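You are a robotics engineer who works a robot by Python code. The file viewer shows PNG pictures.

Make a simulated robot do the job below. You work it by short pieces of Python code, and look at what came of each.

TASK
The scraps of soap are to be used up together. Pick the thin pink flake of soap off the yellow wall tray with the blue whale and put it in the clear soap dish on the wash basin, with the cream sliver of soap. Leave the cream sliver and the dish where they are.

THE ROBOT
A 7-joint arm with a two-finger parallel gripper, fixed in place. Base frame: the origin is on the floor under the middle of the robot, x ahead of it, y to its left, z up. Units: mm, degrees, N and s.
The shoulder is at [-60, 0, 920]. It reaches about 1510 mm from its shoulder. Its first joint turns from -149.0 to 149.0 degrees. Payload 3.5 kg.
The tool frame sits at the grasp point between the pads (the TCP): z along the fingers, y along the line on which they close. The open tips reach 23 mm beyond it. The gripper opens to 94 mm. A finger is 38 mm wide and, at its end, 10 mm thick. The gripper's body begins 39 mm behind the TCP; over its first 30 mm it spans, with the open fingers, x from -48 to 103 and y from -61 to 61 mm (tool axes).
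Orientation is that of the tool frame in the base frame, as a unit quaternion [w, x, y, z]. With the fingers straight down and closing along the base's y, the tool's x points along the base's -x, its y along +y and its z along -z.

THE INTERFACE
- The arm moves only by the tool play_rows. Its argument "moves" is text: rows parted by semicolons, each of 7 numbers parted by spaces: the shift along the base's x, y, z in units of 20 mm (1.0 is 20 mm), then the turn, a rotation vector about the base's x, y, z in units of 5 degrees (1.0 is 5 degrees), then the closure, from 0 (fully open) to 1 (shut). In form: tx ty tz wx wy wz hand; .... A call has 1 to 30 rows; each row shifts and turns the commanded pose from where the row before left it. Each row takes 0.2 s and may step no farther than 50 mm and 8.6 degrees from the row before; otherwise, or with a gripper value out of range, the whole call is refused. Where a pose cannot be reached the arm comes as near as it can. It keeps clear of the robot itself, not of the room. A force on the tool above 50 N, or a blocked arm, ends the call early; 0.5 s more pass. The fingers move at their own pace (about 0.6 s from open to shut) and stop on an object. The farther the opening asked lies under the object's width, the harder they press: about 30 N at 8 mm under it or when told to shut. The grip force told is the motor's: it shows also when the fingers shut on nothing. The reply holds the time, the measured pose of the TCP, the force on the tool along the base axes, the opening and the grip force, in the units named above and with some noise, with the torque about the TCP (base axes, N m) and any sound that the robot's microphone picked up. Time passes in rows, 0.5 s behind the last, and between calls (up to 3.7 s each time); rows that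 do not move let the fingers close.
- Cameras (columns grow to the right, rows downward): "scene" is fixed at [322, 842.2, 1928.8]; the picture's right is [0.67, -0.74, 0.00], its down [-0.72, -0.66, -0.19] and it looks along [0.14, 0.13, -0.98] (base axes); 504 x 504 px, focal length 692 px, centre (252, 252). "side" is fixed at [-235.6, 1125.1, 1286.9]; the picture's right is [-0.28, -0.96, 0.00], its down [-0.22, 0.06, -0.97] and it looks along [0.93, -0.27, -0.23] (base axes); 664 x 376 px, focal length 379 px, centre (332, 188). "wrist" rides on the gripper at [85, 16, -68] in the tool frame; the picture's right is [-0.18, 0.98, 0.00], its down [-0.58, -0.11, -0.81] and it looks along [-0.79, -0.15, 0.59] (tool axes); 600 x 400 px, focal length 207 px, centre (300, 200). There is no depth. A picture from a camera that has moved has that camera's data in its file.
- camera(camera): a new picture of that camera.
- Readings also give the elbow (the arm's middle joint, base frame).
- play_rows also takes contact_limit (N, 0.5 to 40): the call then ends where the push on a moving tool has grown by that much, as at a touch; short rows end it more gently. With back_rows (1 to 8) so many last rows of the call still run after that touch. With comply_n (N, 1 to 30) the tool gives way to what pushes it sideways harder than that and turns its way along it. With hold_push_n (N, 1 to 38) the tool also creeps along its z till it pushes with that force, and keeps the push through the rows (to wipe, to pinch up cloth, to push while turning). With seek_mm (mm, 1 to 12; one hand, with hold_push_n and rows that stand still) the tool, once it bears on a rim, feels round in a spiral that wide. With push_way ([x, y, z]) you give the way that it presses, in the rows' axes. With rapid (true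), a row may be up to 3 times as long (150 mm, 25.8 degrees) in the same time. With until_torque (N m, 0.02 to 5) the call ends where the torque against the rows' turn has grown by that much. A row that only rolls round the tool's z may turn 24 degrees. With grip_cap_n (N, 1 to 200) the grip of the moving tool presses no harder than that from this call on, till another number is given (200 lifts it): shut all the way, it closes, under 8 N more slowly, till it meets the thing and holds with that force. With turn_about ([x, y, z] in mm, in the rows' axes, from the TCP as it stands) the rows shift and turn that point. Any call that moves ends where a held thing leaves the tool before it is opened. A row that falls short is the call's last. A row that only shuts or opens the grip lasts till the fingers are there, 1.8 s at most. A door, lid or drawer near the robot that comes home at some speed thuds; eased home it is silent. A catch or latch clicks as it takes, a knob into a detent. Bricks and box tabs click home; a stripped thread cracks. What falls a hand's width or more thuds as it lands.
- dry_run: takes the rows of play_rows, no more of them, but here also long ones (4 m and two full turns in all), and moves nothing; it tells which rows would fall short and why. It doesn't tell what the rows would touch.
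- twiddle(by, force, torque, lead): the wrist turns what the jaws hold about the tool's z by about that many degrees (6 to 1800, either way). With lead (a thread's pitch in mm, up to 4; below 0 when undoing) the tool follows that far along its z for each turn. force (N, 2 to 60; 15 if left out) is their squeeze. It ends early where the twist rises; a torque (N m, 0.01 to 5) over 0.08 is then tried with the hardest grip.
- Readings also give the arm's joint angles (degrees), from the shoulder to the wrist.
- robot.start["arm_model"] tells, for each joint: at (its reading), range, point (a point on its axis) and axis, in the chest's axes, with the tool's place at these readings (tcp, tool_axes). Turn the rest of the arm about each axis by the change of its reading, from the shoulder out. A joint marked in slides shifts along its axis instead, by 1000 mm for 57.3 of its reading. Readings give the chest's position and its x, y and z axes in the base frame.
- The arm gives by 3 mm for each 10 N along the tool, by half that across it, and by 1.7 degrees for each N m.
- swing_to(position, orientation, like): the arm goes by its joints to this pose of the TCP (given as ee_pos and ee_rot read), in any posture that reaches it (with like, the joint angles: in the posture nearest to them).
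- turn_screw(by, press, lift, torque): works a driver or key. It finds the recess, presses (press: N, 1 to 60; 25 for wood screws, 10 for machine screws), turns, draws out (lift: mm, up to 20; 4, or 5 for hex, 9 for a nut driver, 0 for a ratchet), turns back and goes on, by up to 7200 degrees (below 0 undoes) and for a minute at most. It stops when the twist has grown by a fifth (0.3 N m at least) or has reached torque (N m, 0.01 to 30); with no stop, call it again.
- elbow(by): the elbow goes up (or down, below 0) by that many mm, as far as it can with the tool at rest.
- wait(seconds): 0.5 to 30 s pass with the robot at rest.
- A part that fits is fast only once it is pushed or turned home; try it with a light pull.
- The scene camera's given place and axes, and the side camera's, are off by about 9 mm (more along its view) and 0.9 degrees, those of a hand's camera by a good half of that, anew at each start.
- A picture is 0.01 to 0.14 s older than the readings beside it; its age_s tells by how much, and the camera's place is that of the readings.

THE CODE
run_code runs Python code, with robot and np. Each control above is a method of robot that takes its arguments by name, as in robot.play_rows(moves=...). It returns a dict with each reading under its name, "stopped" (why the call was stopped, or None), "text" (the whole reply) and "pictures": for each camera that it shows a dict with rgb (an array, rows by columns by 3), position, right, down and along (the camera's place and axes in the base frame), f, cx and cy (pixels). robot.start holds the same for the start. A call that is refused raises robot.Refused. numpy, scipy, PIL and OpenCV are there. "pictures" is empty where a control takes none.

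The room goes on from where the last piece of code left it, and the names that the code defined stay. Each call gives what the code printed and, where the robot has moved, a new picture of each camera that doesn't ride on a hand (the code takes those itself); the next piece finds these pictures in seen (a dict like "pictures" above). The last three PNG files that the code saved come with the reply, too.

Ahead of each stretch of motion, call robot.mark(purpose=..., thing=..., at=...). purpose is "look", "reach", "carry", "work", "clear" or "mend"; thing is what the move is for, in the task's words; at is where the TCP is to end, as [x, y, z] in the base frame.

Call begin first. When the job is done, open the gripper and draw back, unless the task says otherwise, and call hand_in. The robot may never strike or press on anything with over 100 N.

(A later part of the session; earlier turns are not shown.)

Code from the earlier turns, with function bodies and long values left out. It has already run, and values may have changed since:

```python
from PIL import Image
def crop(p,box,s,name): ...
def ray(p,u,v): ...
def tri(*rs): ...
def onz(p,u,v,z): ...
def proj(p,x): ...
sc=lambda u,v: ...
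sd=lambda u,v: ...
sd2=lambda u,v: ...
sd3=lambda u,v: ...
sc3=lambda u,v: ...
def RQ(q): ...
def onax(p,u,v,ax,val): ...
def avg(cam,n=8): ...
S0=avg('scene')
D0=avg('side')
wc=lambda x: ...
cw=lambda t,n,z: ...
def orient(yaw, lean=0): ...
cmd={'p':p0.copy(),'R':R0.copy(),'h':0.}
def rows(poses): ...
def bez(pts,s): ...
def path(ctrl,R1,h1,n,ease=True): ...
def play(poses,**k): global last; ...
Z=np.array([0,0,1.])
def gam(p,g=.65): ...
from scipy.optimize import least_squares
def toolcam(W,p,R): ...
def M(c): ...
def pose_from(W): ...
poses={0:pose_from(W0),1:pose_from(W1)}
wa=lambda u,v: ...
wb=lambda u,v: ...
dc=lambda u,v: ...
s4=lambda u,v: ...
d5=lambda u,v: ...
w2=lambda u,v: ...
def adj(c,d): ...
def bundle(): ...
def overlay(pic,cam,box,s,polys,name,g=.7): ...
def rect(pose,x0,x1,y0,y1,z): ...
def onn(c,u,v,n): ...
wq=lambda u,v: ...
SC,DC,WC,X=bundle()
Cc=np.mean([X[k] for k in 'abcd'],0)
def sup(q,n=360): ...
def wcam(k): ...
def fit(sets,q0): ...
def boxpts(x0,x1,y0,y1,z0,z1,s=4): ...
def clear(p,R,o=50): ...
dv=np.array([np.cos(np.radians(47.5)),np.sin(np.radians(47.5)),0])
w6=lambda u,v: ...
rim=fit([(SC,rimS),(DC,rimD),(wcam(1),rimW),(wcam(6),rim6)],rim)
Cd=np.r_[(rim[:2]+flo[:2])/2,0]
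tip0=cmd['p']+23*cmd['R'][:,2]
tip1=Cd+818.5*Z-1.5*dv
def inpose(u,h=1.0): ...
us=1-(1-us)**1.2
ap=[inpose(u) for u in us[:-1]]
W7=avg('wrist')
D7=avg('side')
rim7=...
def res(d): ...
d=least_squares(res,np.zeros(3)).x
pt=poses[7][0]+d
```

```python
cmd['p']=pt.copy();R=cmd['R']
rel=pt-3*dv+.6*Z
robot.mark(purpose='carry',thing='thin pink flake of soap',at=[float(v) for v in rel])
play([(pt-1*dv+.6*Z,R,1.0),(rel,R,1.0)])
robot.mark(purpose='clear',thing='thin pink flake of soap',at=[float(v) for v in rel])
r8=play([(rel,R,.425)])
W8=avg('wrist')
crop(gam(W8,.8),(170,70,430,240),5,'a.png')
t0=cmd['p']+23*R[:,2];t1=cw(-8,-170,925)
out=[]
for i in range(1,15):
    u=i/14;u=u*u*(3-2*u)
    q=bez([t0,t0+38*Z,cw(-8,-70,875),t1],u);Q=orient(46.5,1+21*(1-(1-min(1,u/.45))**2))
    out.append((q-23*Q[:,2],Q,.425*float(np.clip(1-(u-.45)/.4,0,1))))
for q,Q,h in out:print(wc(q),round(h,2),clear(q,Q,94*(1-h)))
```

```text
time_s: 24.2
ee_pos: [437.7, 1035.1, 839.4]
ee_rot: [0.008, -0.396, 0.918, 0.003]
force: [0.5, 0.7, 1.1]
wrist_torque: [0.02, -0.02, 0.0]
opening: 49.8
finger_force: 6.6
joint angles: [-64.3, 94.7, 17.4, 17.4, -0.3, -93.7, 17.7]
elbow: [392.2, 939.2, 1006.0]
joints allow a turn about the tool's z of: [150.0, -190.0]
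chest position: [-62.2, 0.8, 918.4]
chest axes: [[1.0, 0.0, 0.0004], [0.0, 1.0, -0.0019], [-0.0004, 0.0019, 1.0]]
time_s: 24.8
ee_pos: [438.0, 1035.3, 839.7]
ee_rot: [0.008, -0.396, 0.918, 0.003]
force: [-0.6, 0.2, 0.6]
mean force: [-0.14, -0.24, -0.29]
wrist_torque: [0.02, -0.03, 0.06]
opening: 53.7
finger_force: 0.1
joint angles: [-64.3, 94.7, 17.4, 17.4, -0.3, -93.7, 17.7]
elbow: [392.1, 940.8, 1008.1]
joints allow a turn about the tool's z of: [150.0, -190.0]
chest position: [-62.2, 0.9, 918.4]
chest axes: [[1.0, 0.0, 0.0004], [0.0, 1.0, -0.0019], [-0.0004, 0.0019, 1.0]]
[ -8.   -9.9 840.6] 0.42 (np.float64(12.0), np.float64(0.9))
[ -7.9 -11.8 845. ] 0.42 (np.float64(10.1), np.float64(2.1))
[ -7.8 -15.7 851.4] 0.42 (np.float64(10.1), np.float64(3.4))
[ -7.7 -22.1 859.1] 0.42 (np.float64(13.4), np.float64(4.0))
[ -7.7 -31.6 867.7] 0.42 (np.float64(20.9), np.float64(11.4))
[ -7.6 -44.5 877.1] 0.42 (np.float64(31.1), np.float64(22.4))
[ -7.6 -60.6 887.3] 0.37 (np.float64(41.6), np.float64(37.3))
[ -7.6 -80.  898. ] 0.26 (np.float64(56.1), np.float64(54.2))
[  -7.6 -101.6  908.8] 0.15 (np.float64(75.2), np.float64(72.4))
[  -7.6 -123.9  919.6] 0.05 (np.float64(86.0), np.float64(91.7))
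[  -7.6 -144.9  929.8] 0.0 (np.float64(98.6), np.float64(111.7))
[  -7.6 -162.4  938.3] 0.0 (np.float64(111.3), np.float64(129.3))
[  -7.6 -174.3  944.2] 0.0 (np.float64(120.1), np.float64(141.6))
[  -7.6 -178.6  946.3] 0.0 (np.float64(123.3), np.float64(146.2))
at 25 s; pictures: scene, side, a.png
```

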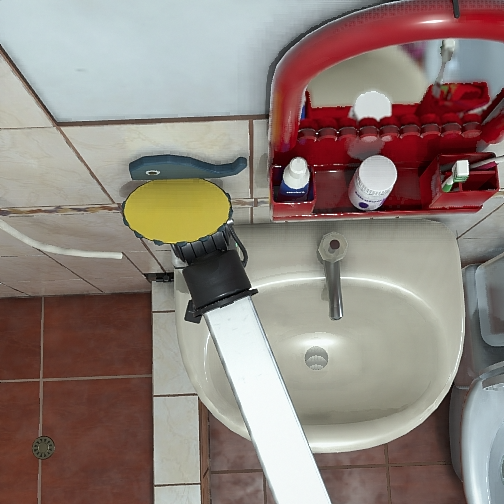

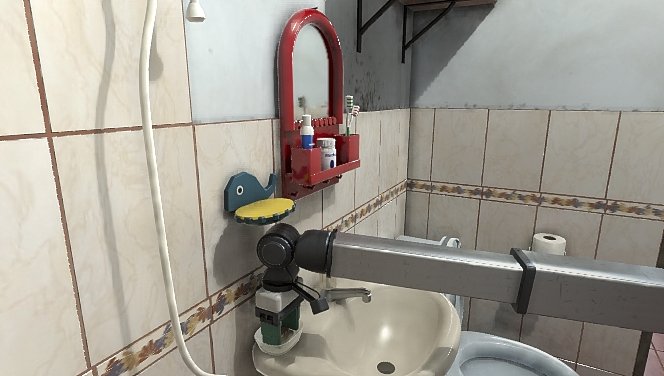

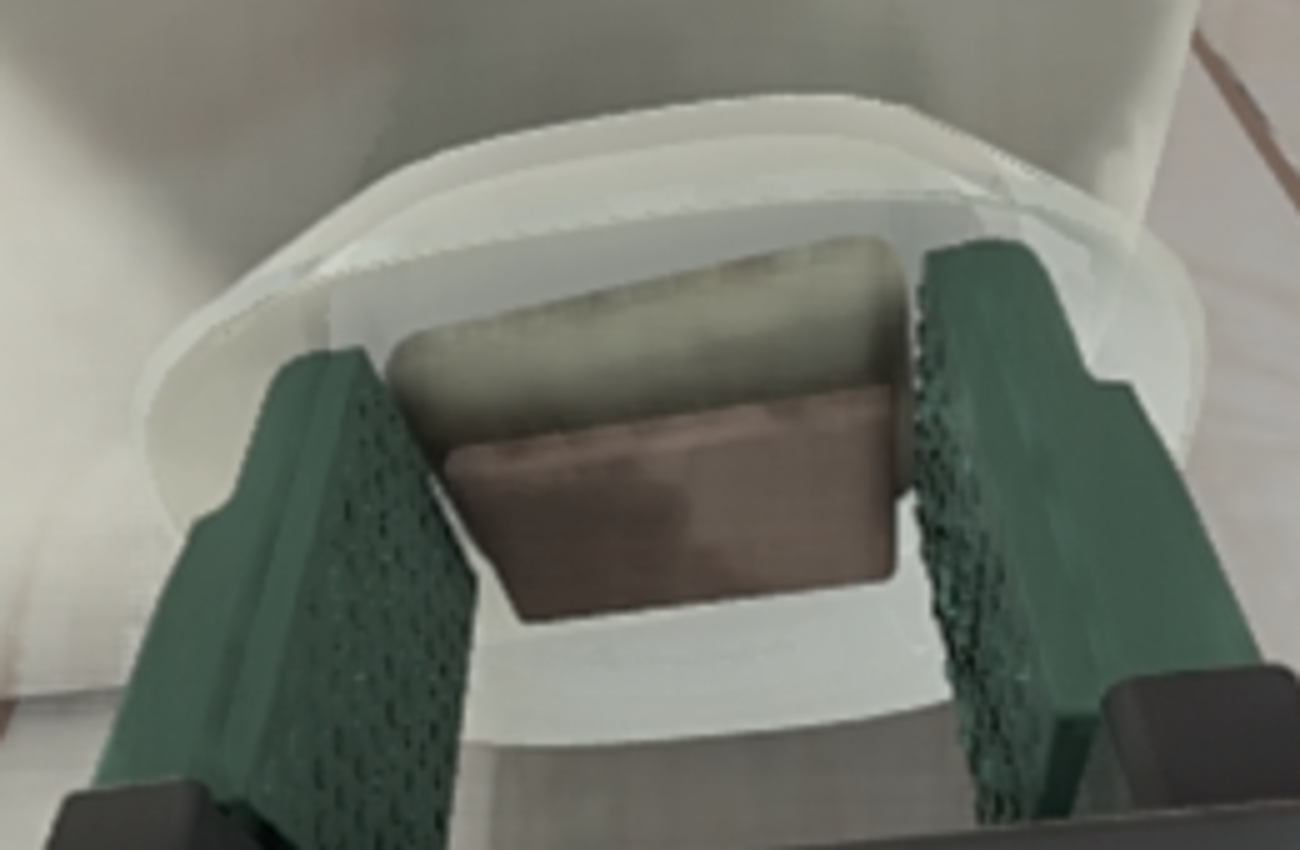

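```python
robot.mark(purpose='clear',thing='thin pink flake of soap',at=[float(v) for v in out[-1][0]])
r9=play(out)
W9=avg('wrist');D9=avg('side');S9=avg('scene')
def pair(a,b,box,s,name):
    ims=[Image.fromarray(p['rgb']).crop(box) for p in(a,b)];ims=[np.array(i.resize((i.width*s,i.height*s),Image.BICUBIC)) for i in ims];Image.fromarray(np.hstack(ims)).save(name)
pair(S0,S9,(150,170,260,290),6,'a.png');pair(D0,D9,(240,295,320,365),8,'b.png');crop(W9,(0,0,600,400),2,'c.png')
```

```text
time_s: 28.1
ee_pos: [316.0, 915.2, 946.5]
ee_rot: [0.176, -0.389, 0.901, 0.074]
force: [0.1, 0.7, 0.4]
wrist_torque: [0.01, 0.01, 0.0]
opening: 93.8
finger_force: 0.2
joint angles: [-69.1, 101.5, 11.7, 11.7, -8.4, -81.0, 22.3]
elbow: [234.1, 777.8, 1089.0]
joints allow a turn about the tool's z of: [150.0, -190.0]
chest position: [-62.3, 0.6, 918.4]
chest axes: [[1.0, 0.0, 0.0005], [0.0, 1.0, -0.0017], [-0.0005, 0.0017, 1.0]]
at 28 s; pictures: scene, side, a.png, b.png, c.png
```

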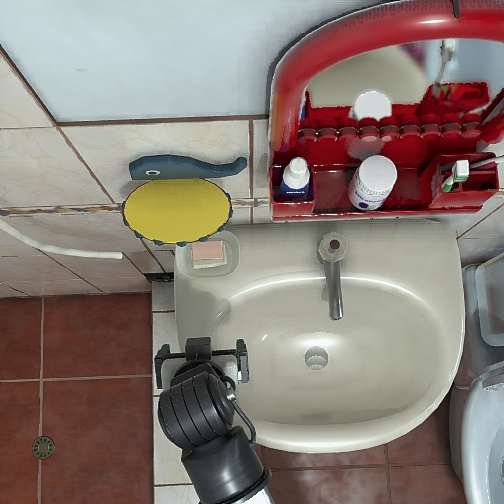

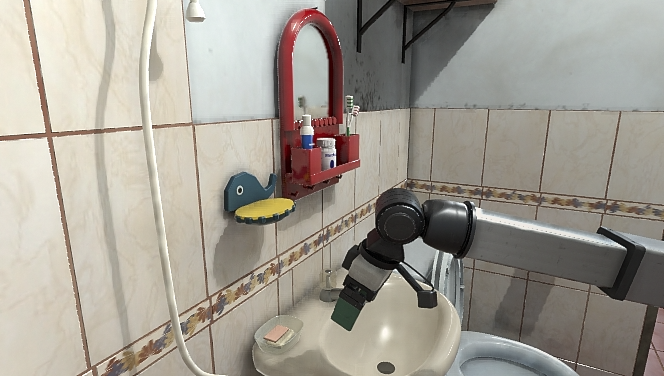

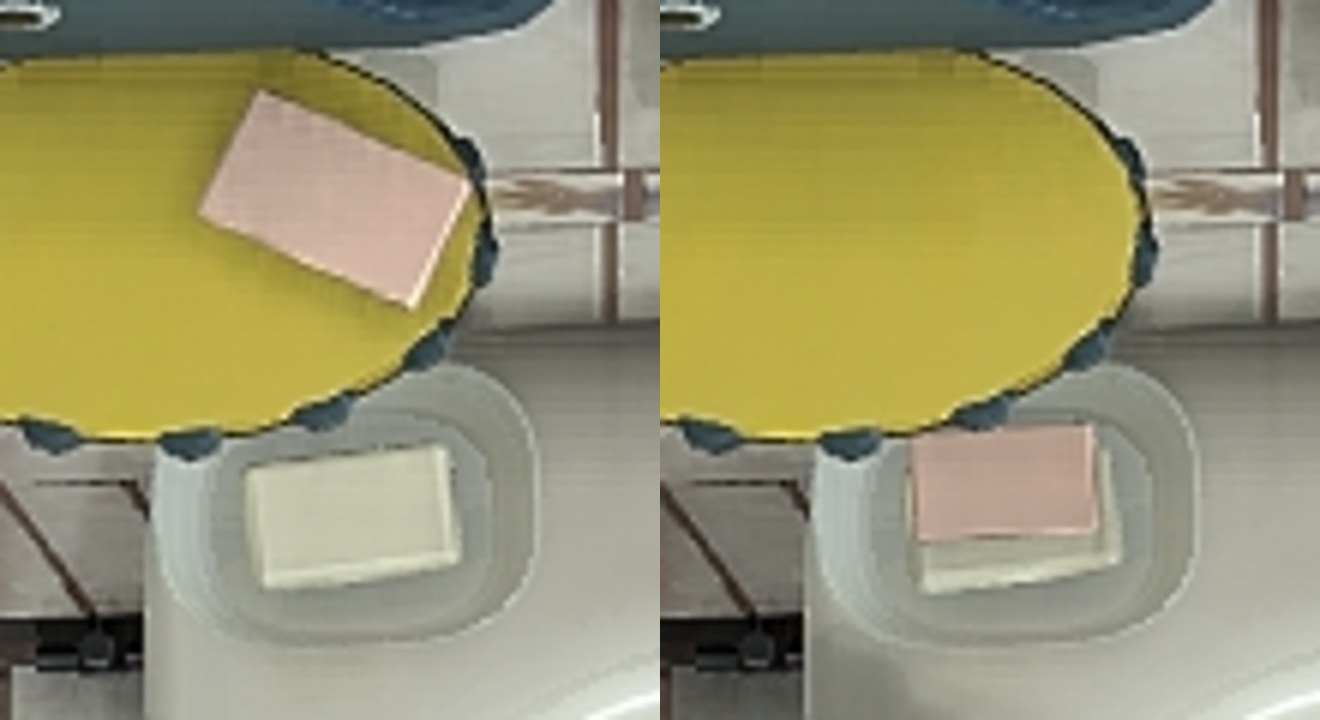

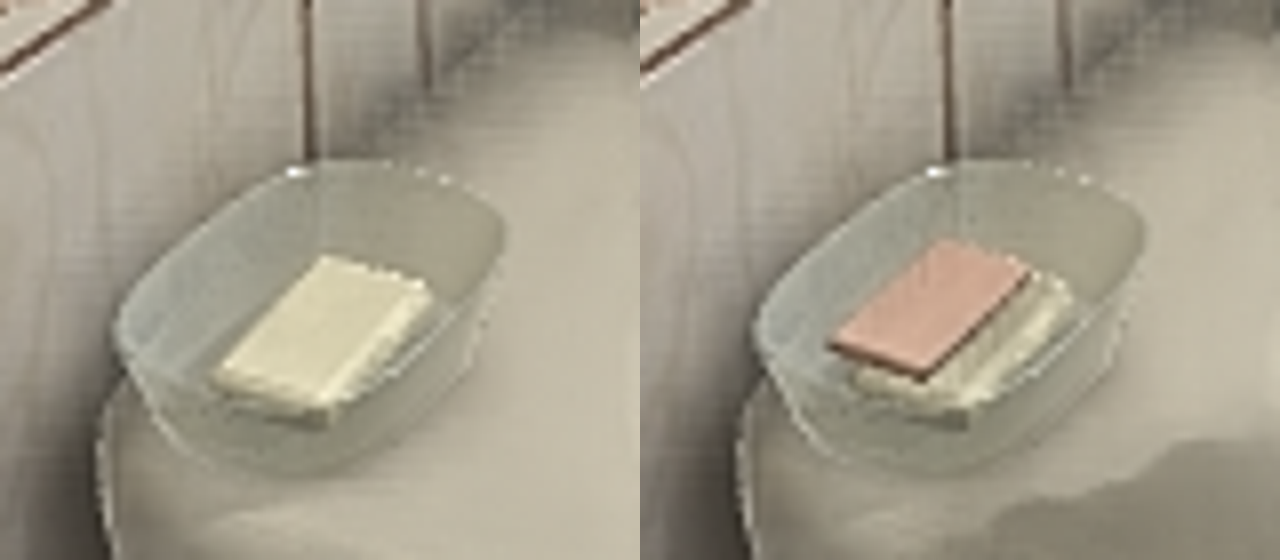

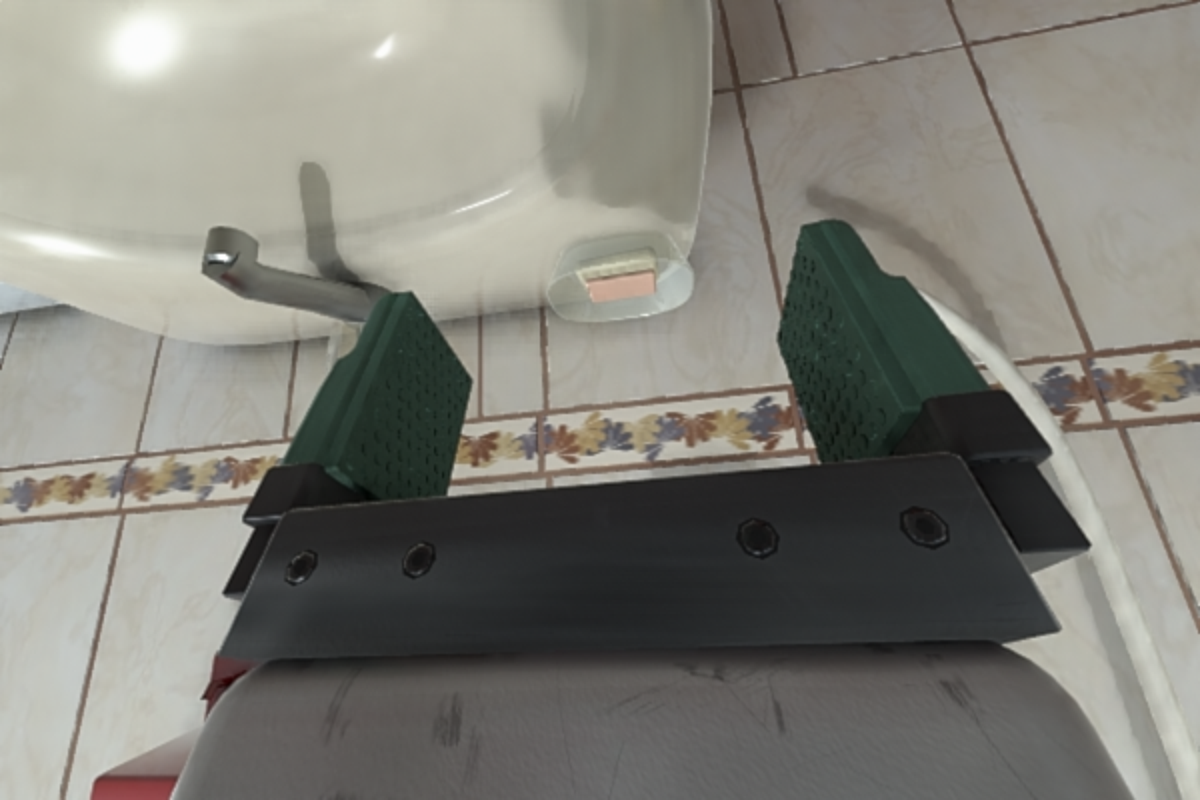

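Request:
hand_in()

```text
Handed in.
```

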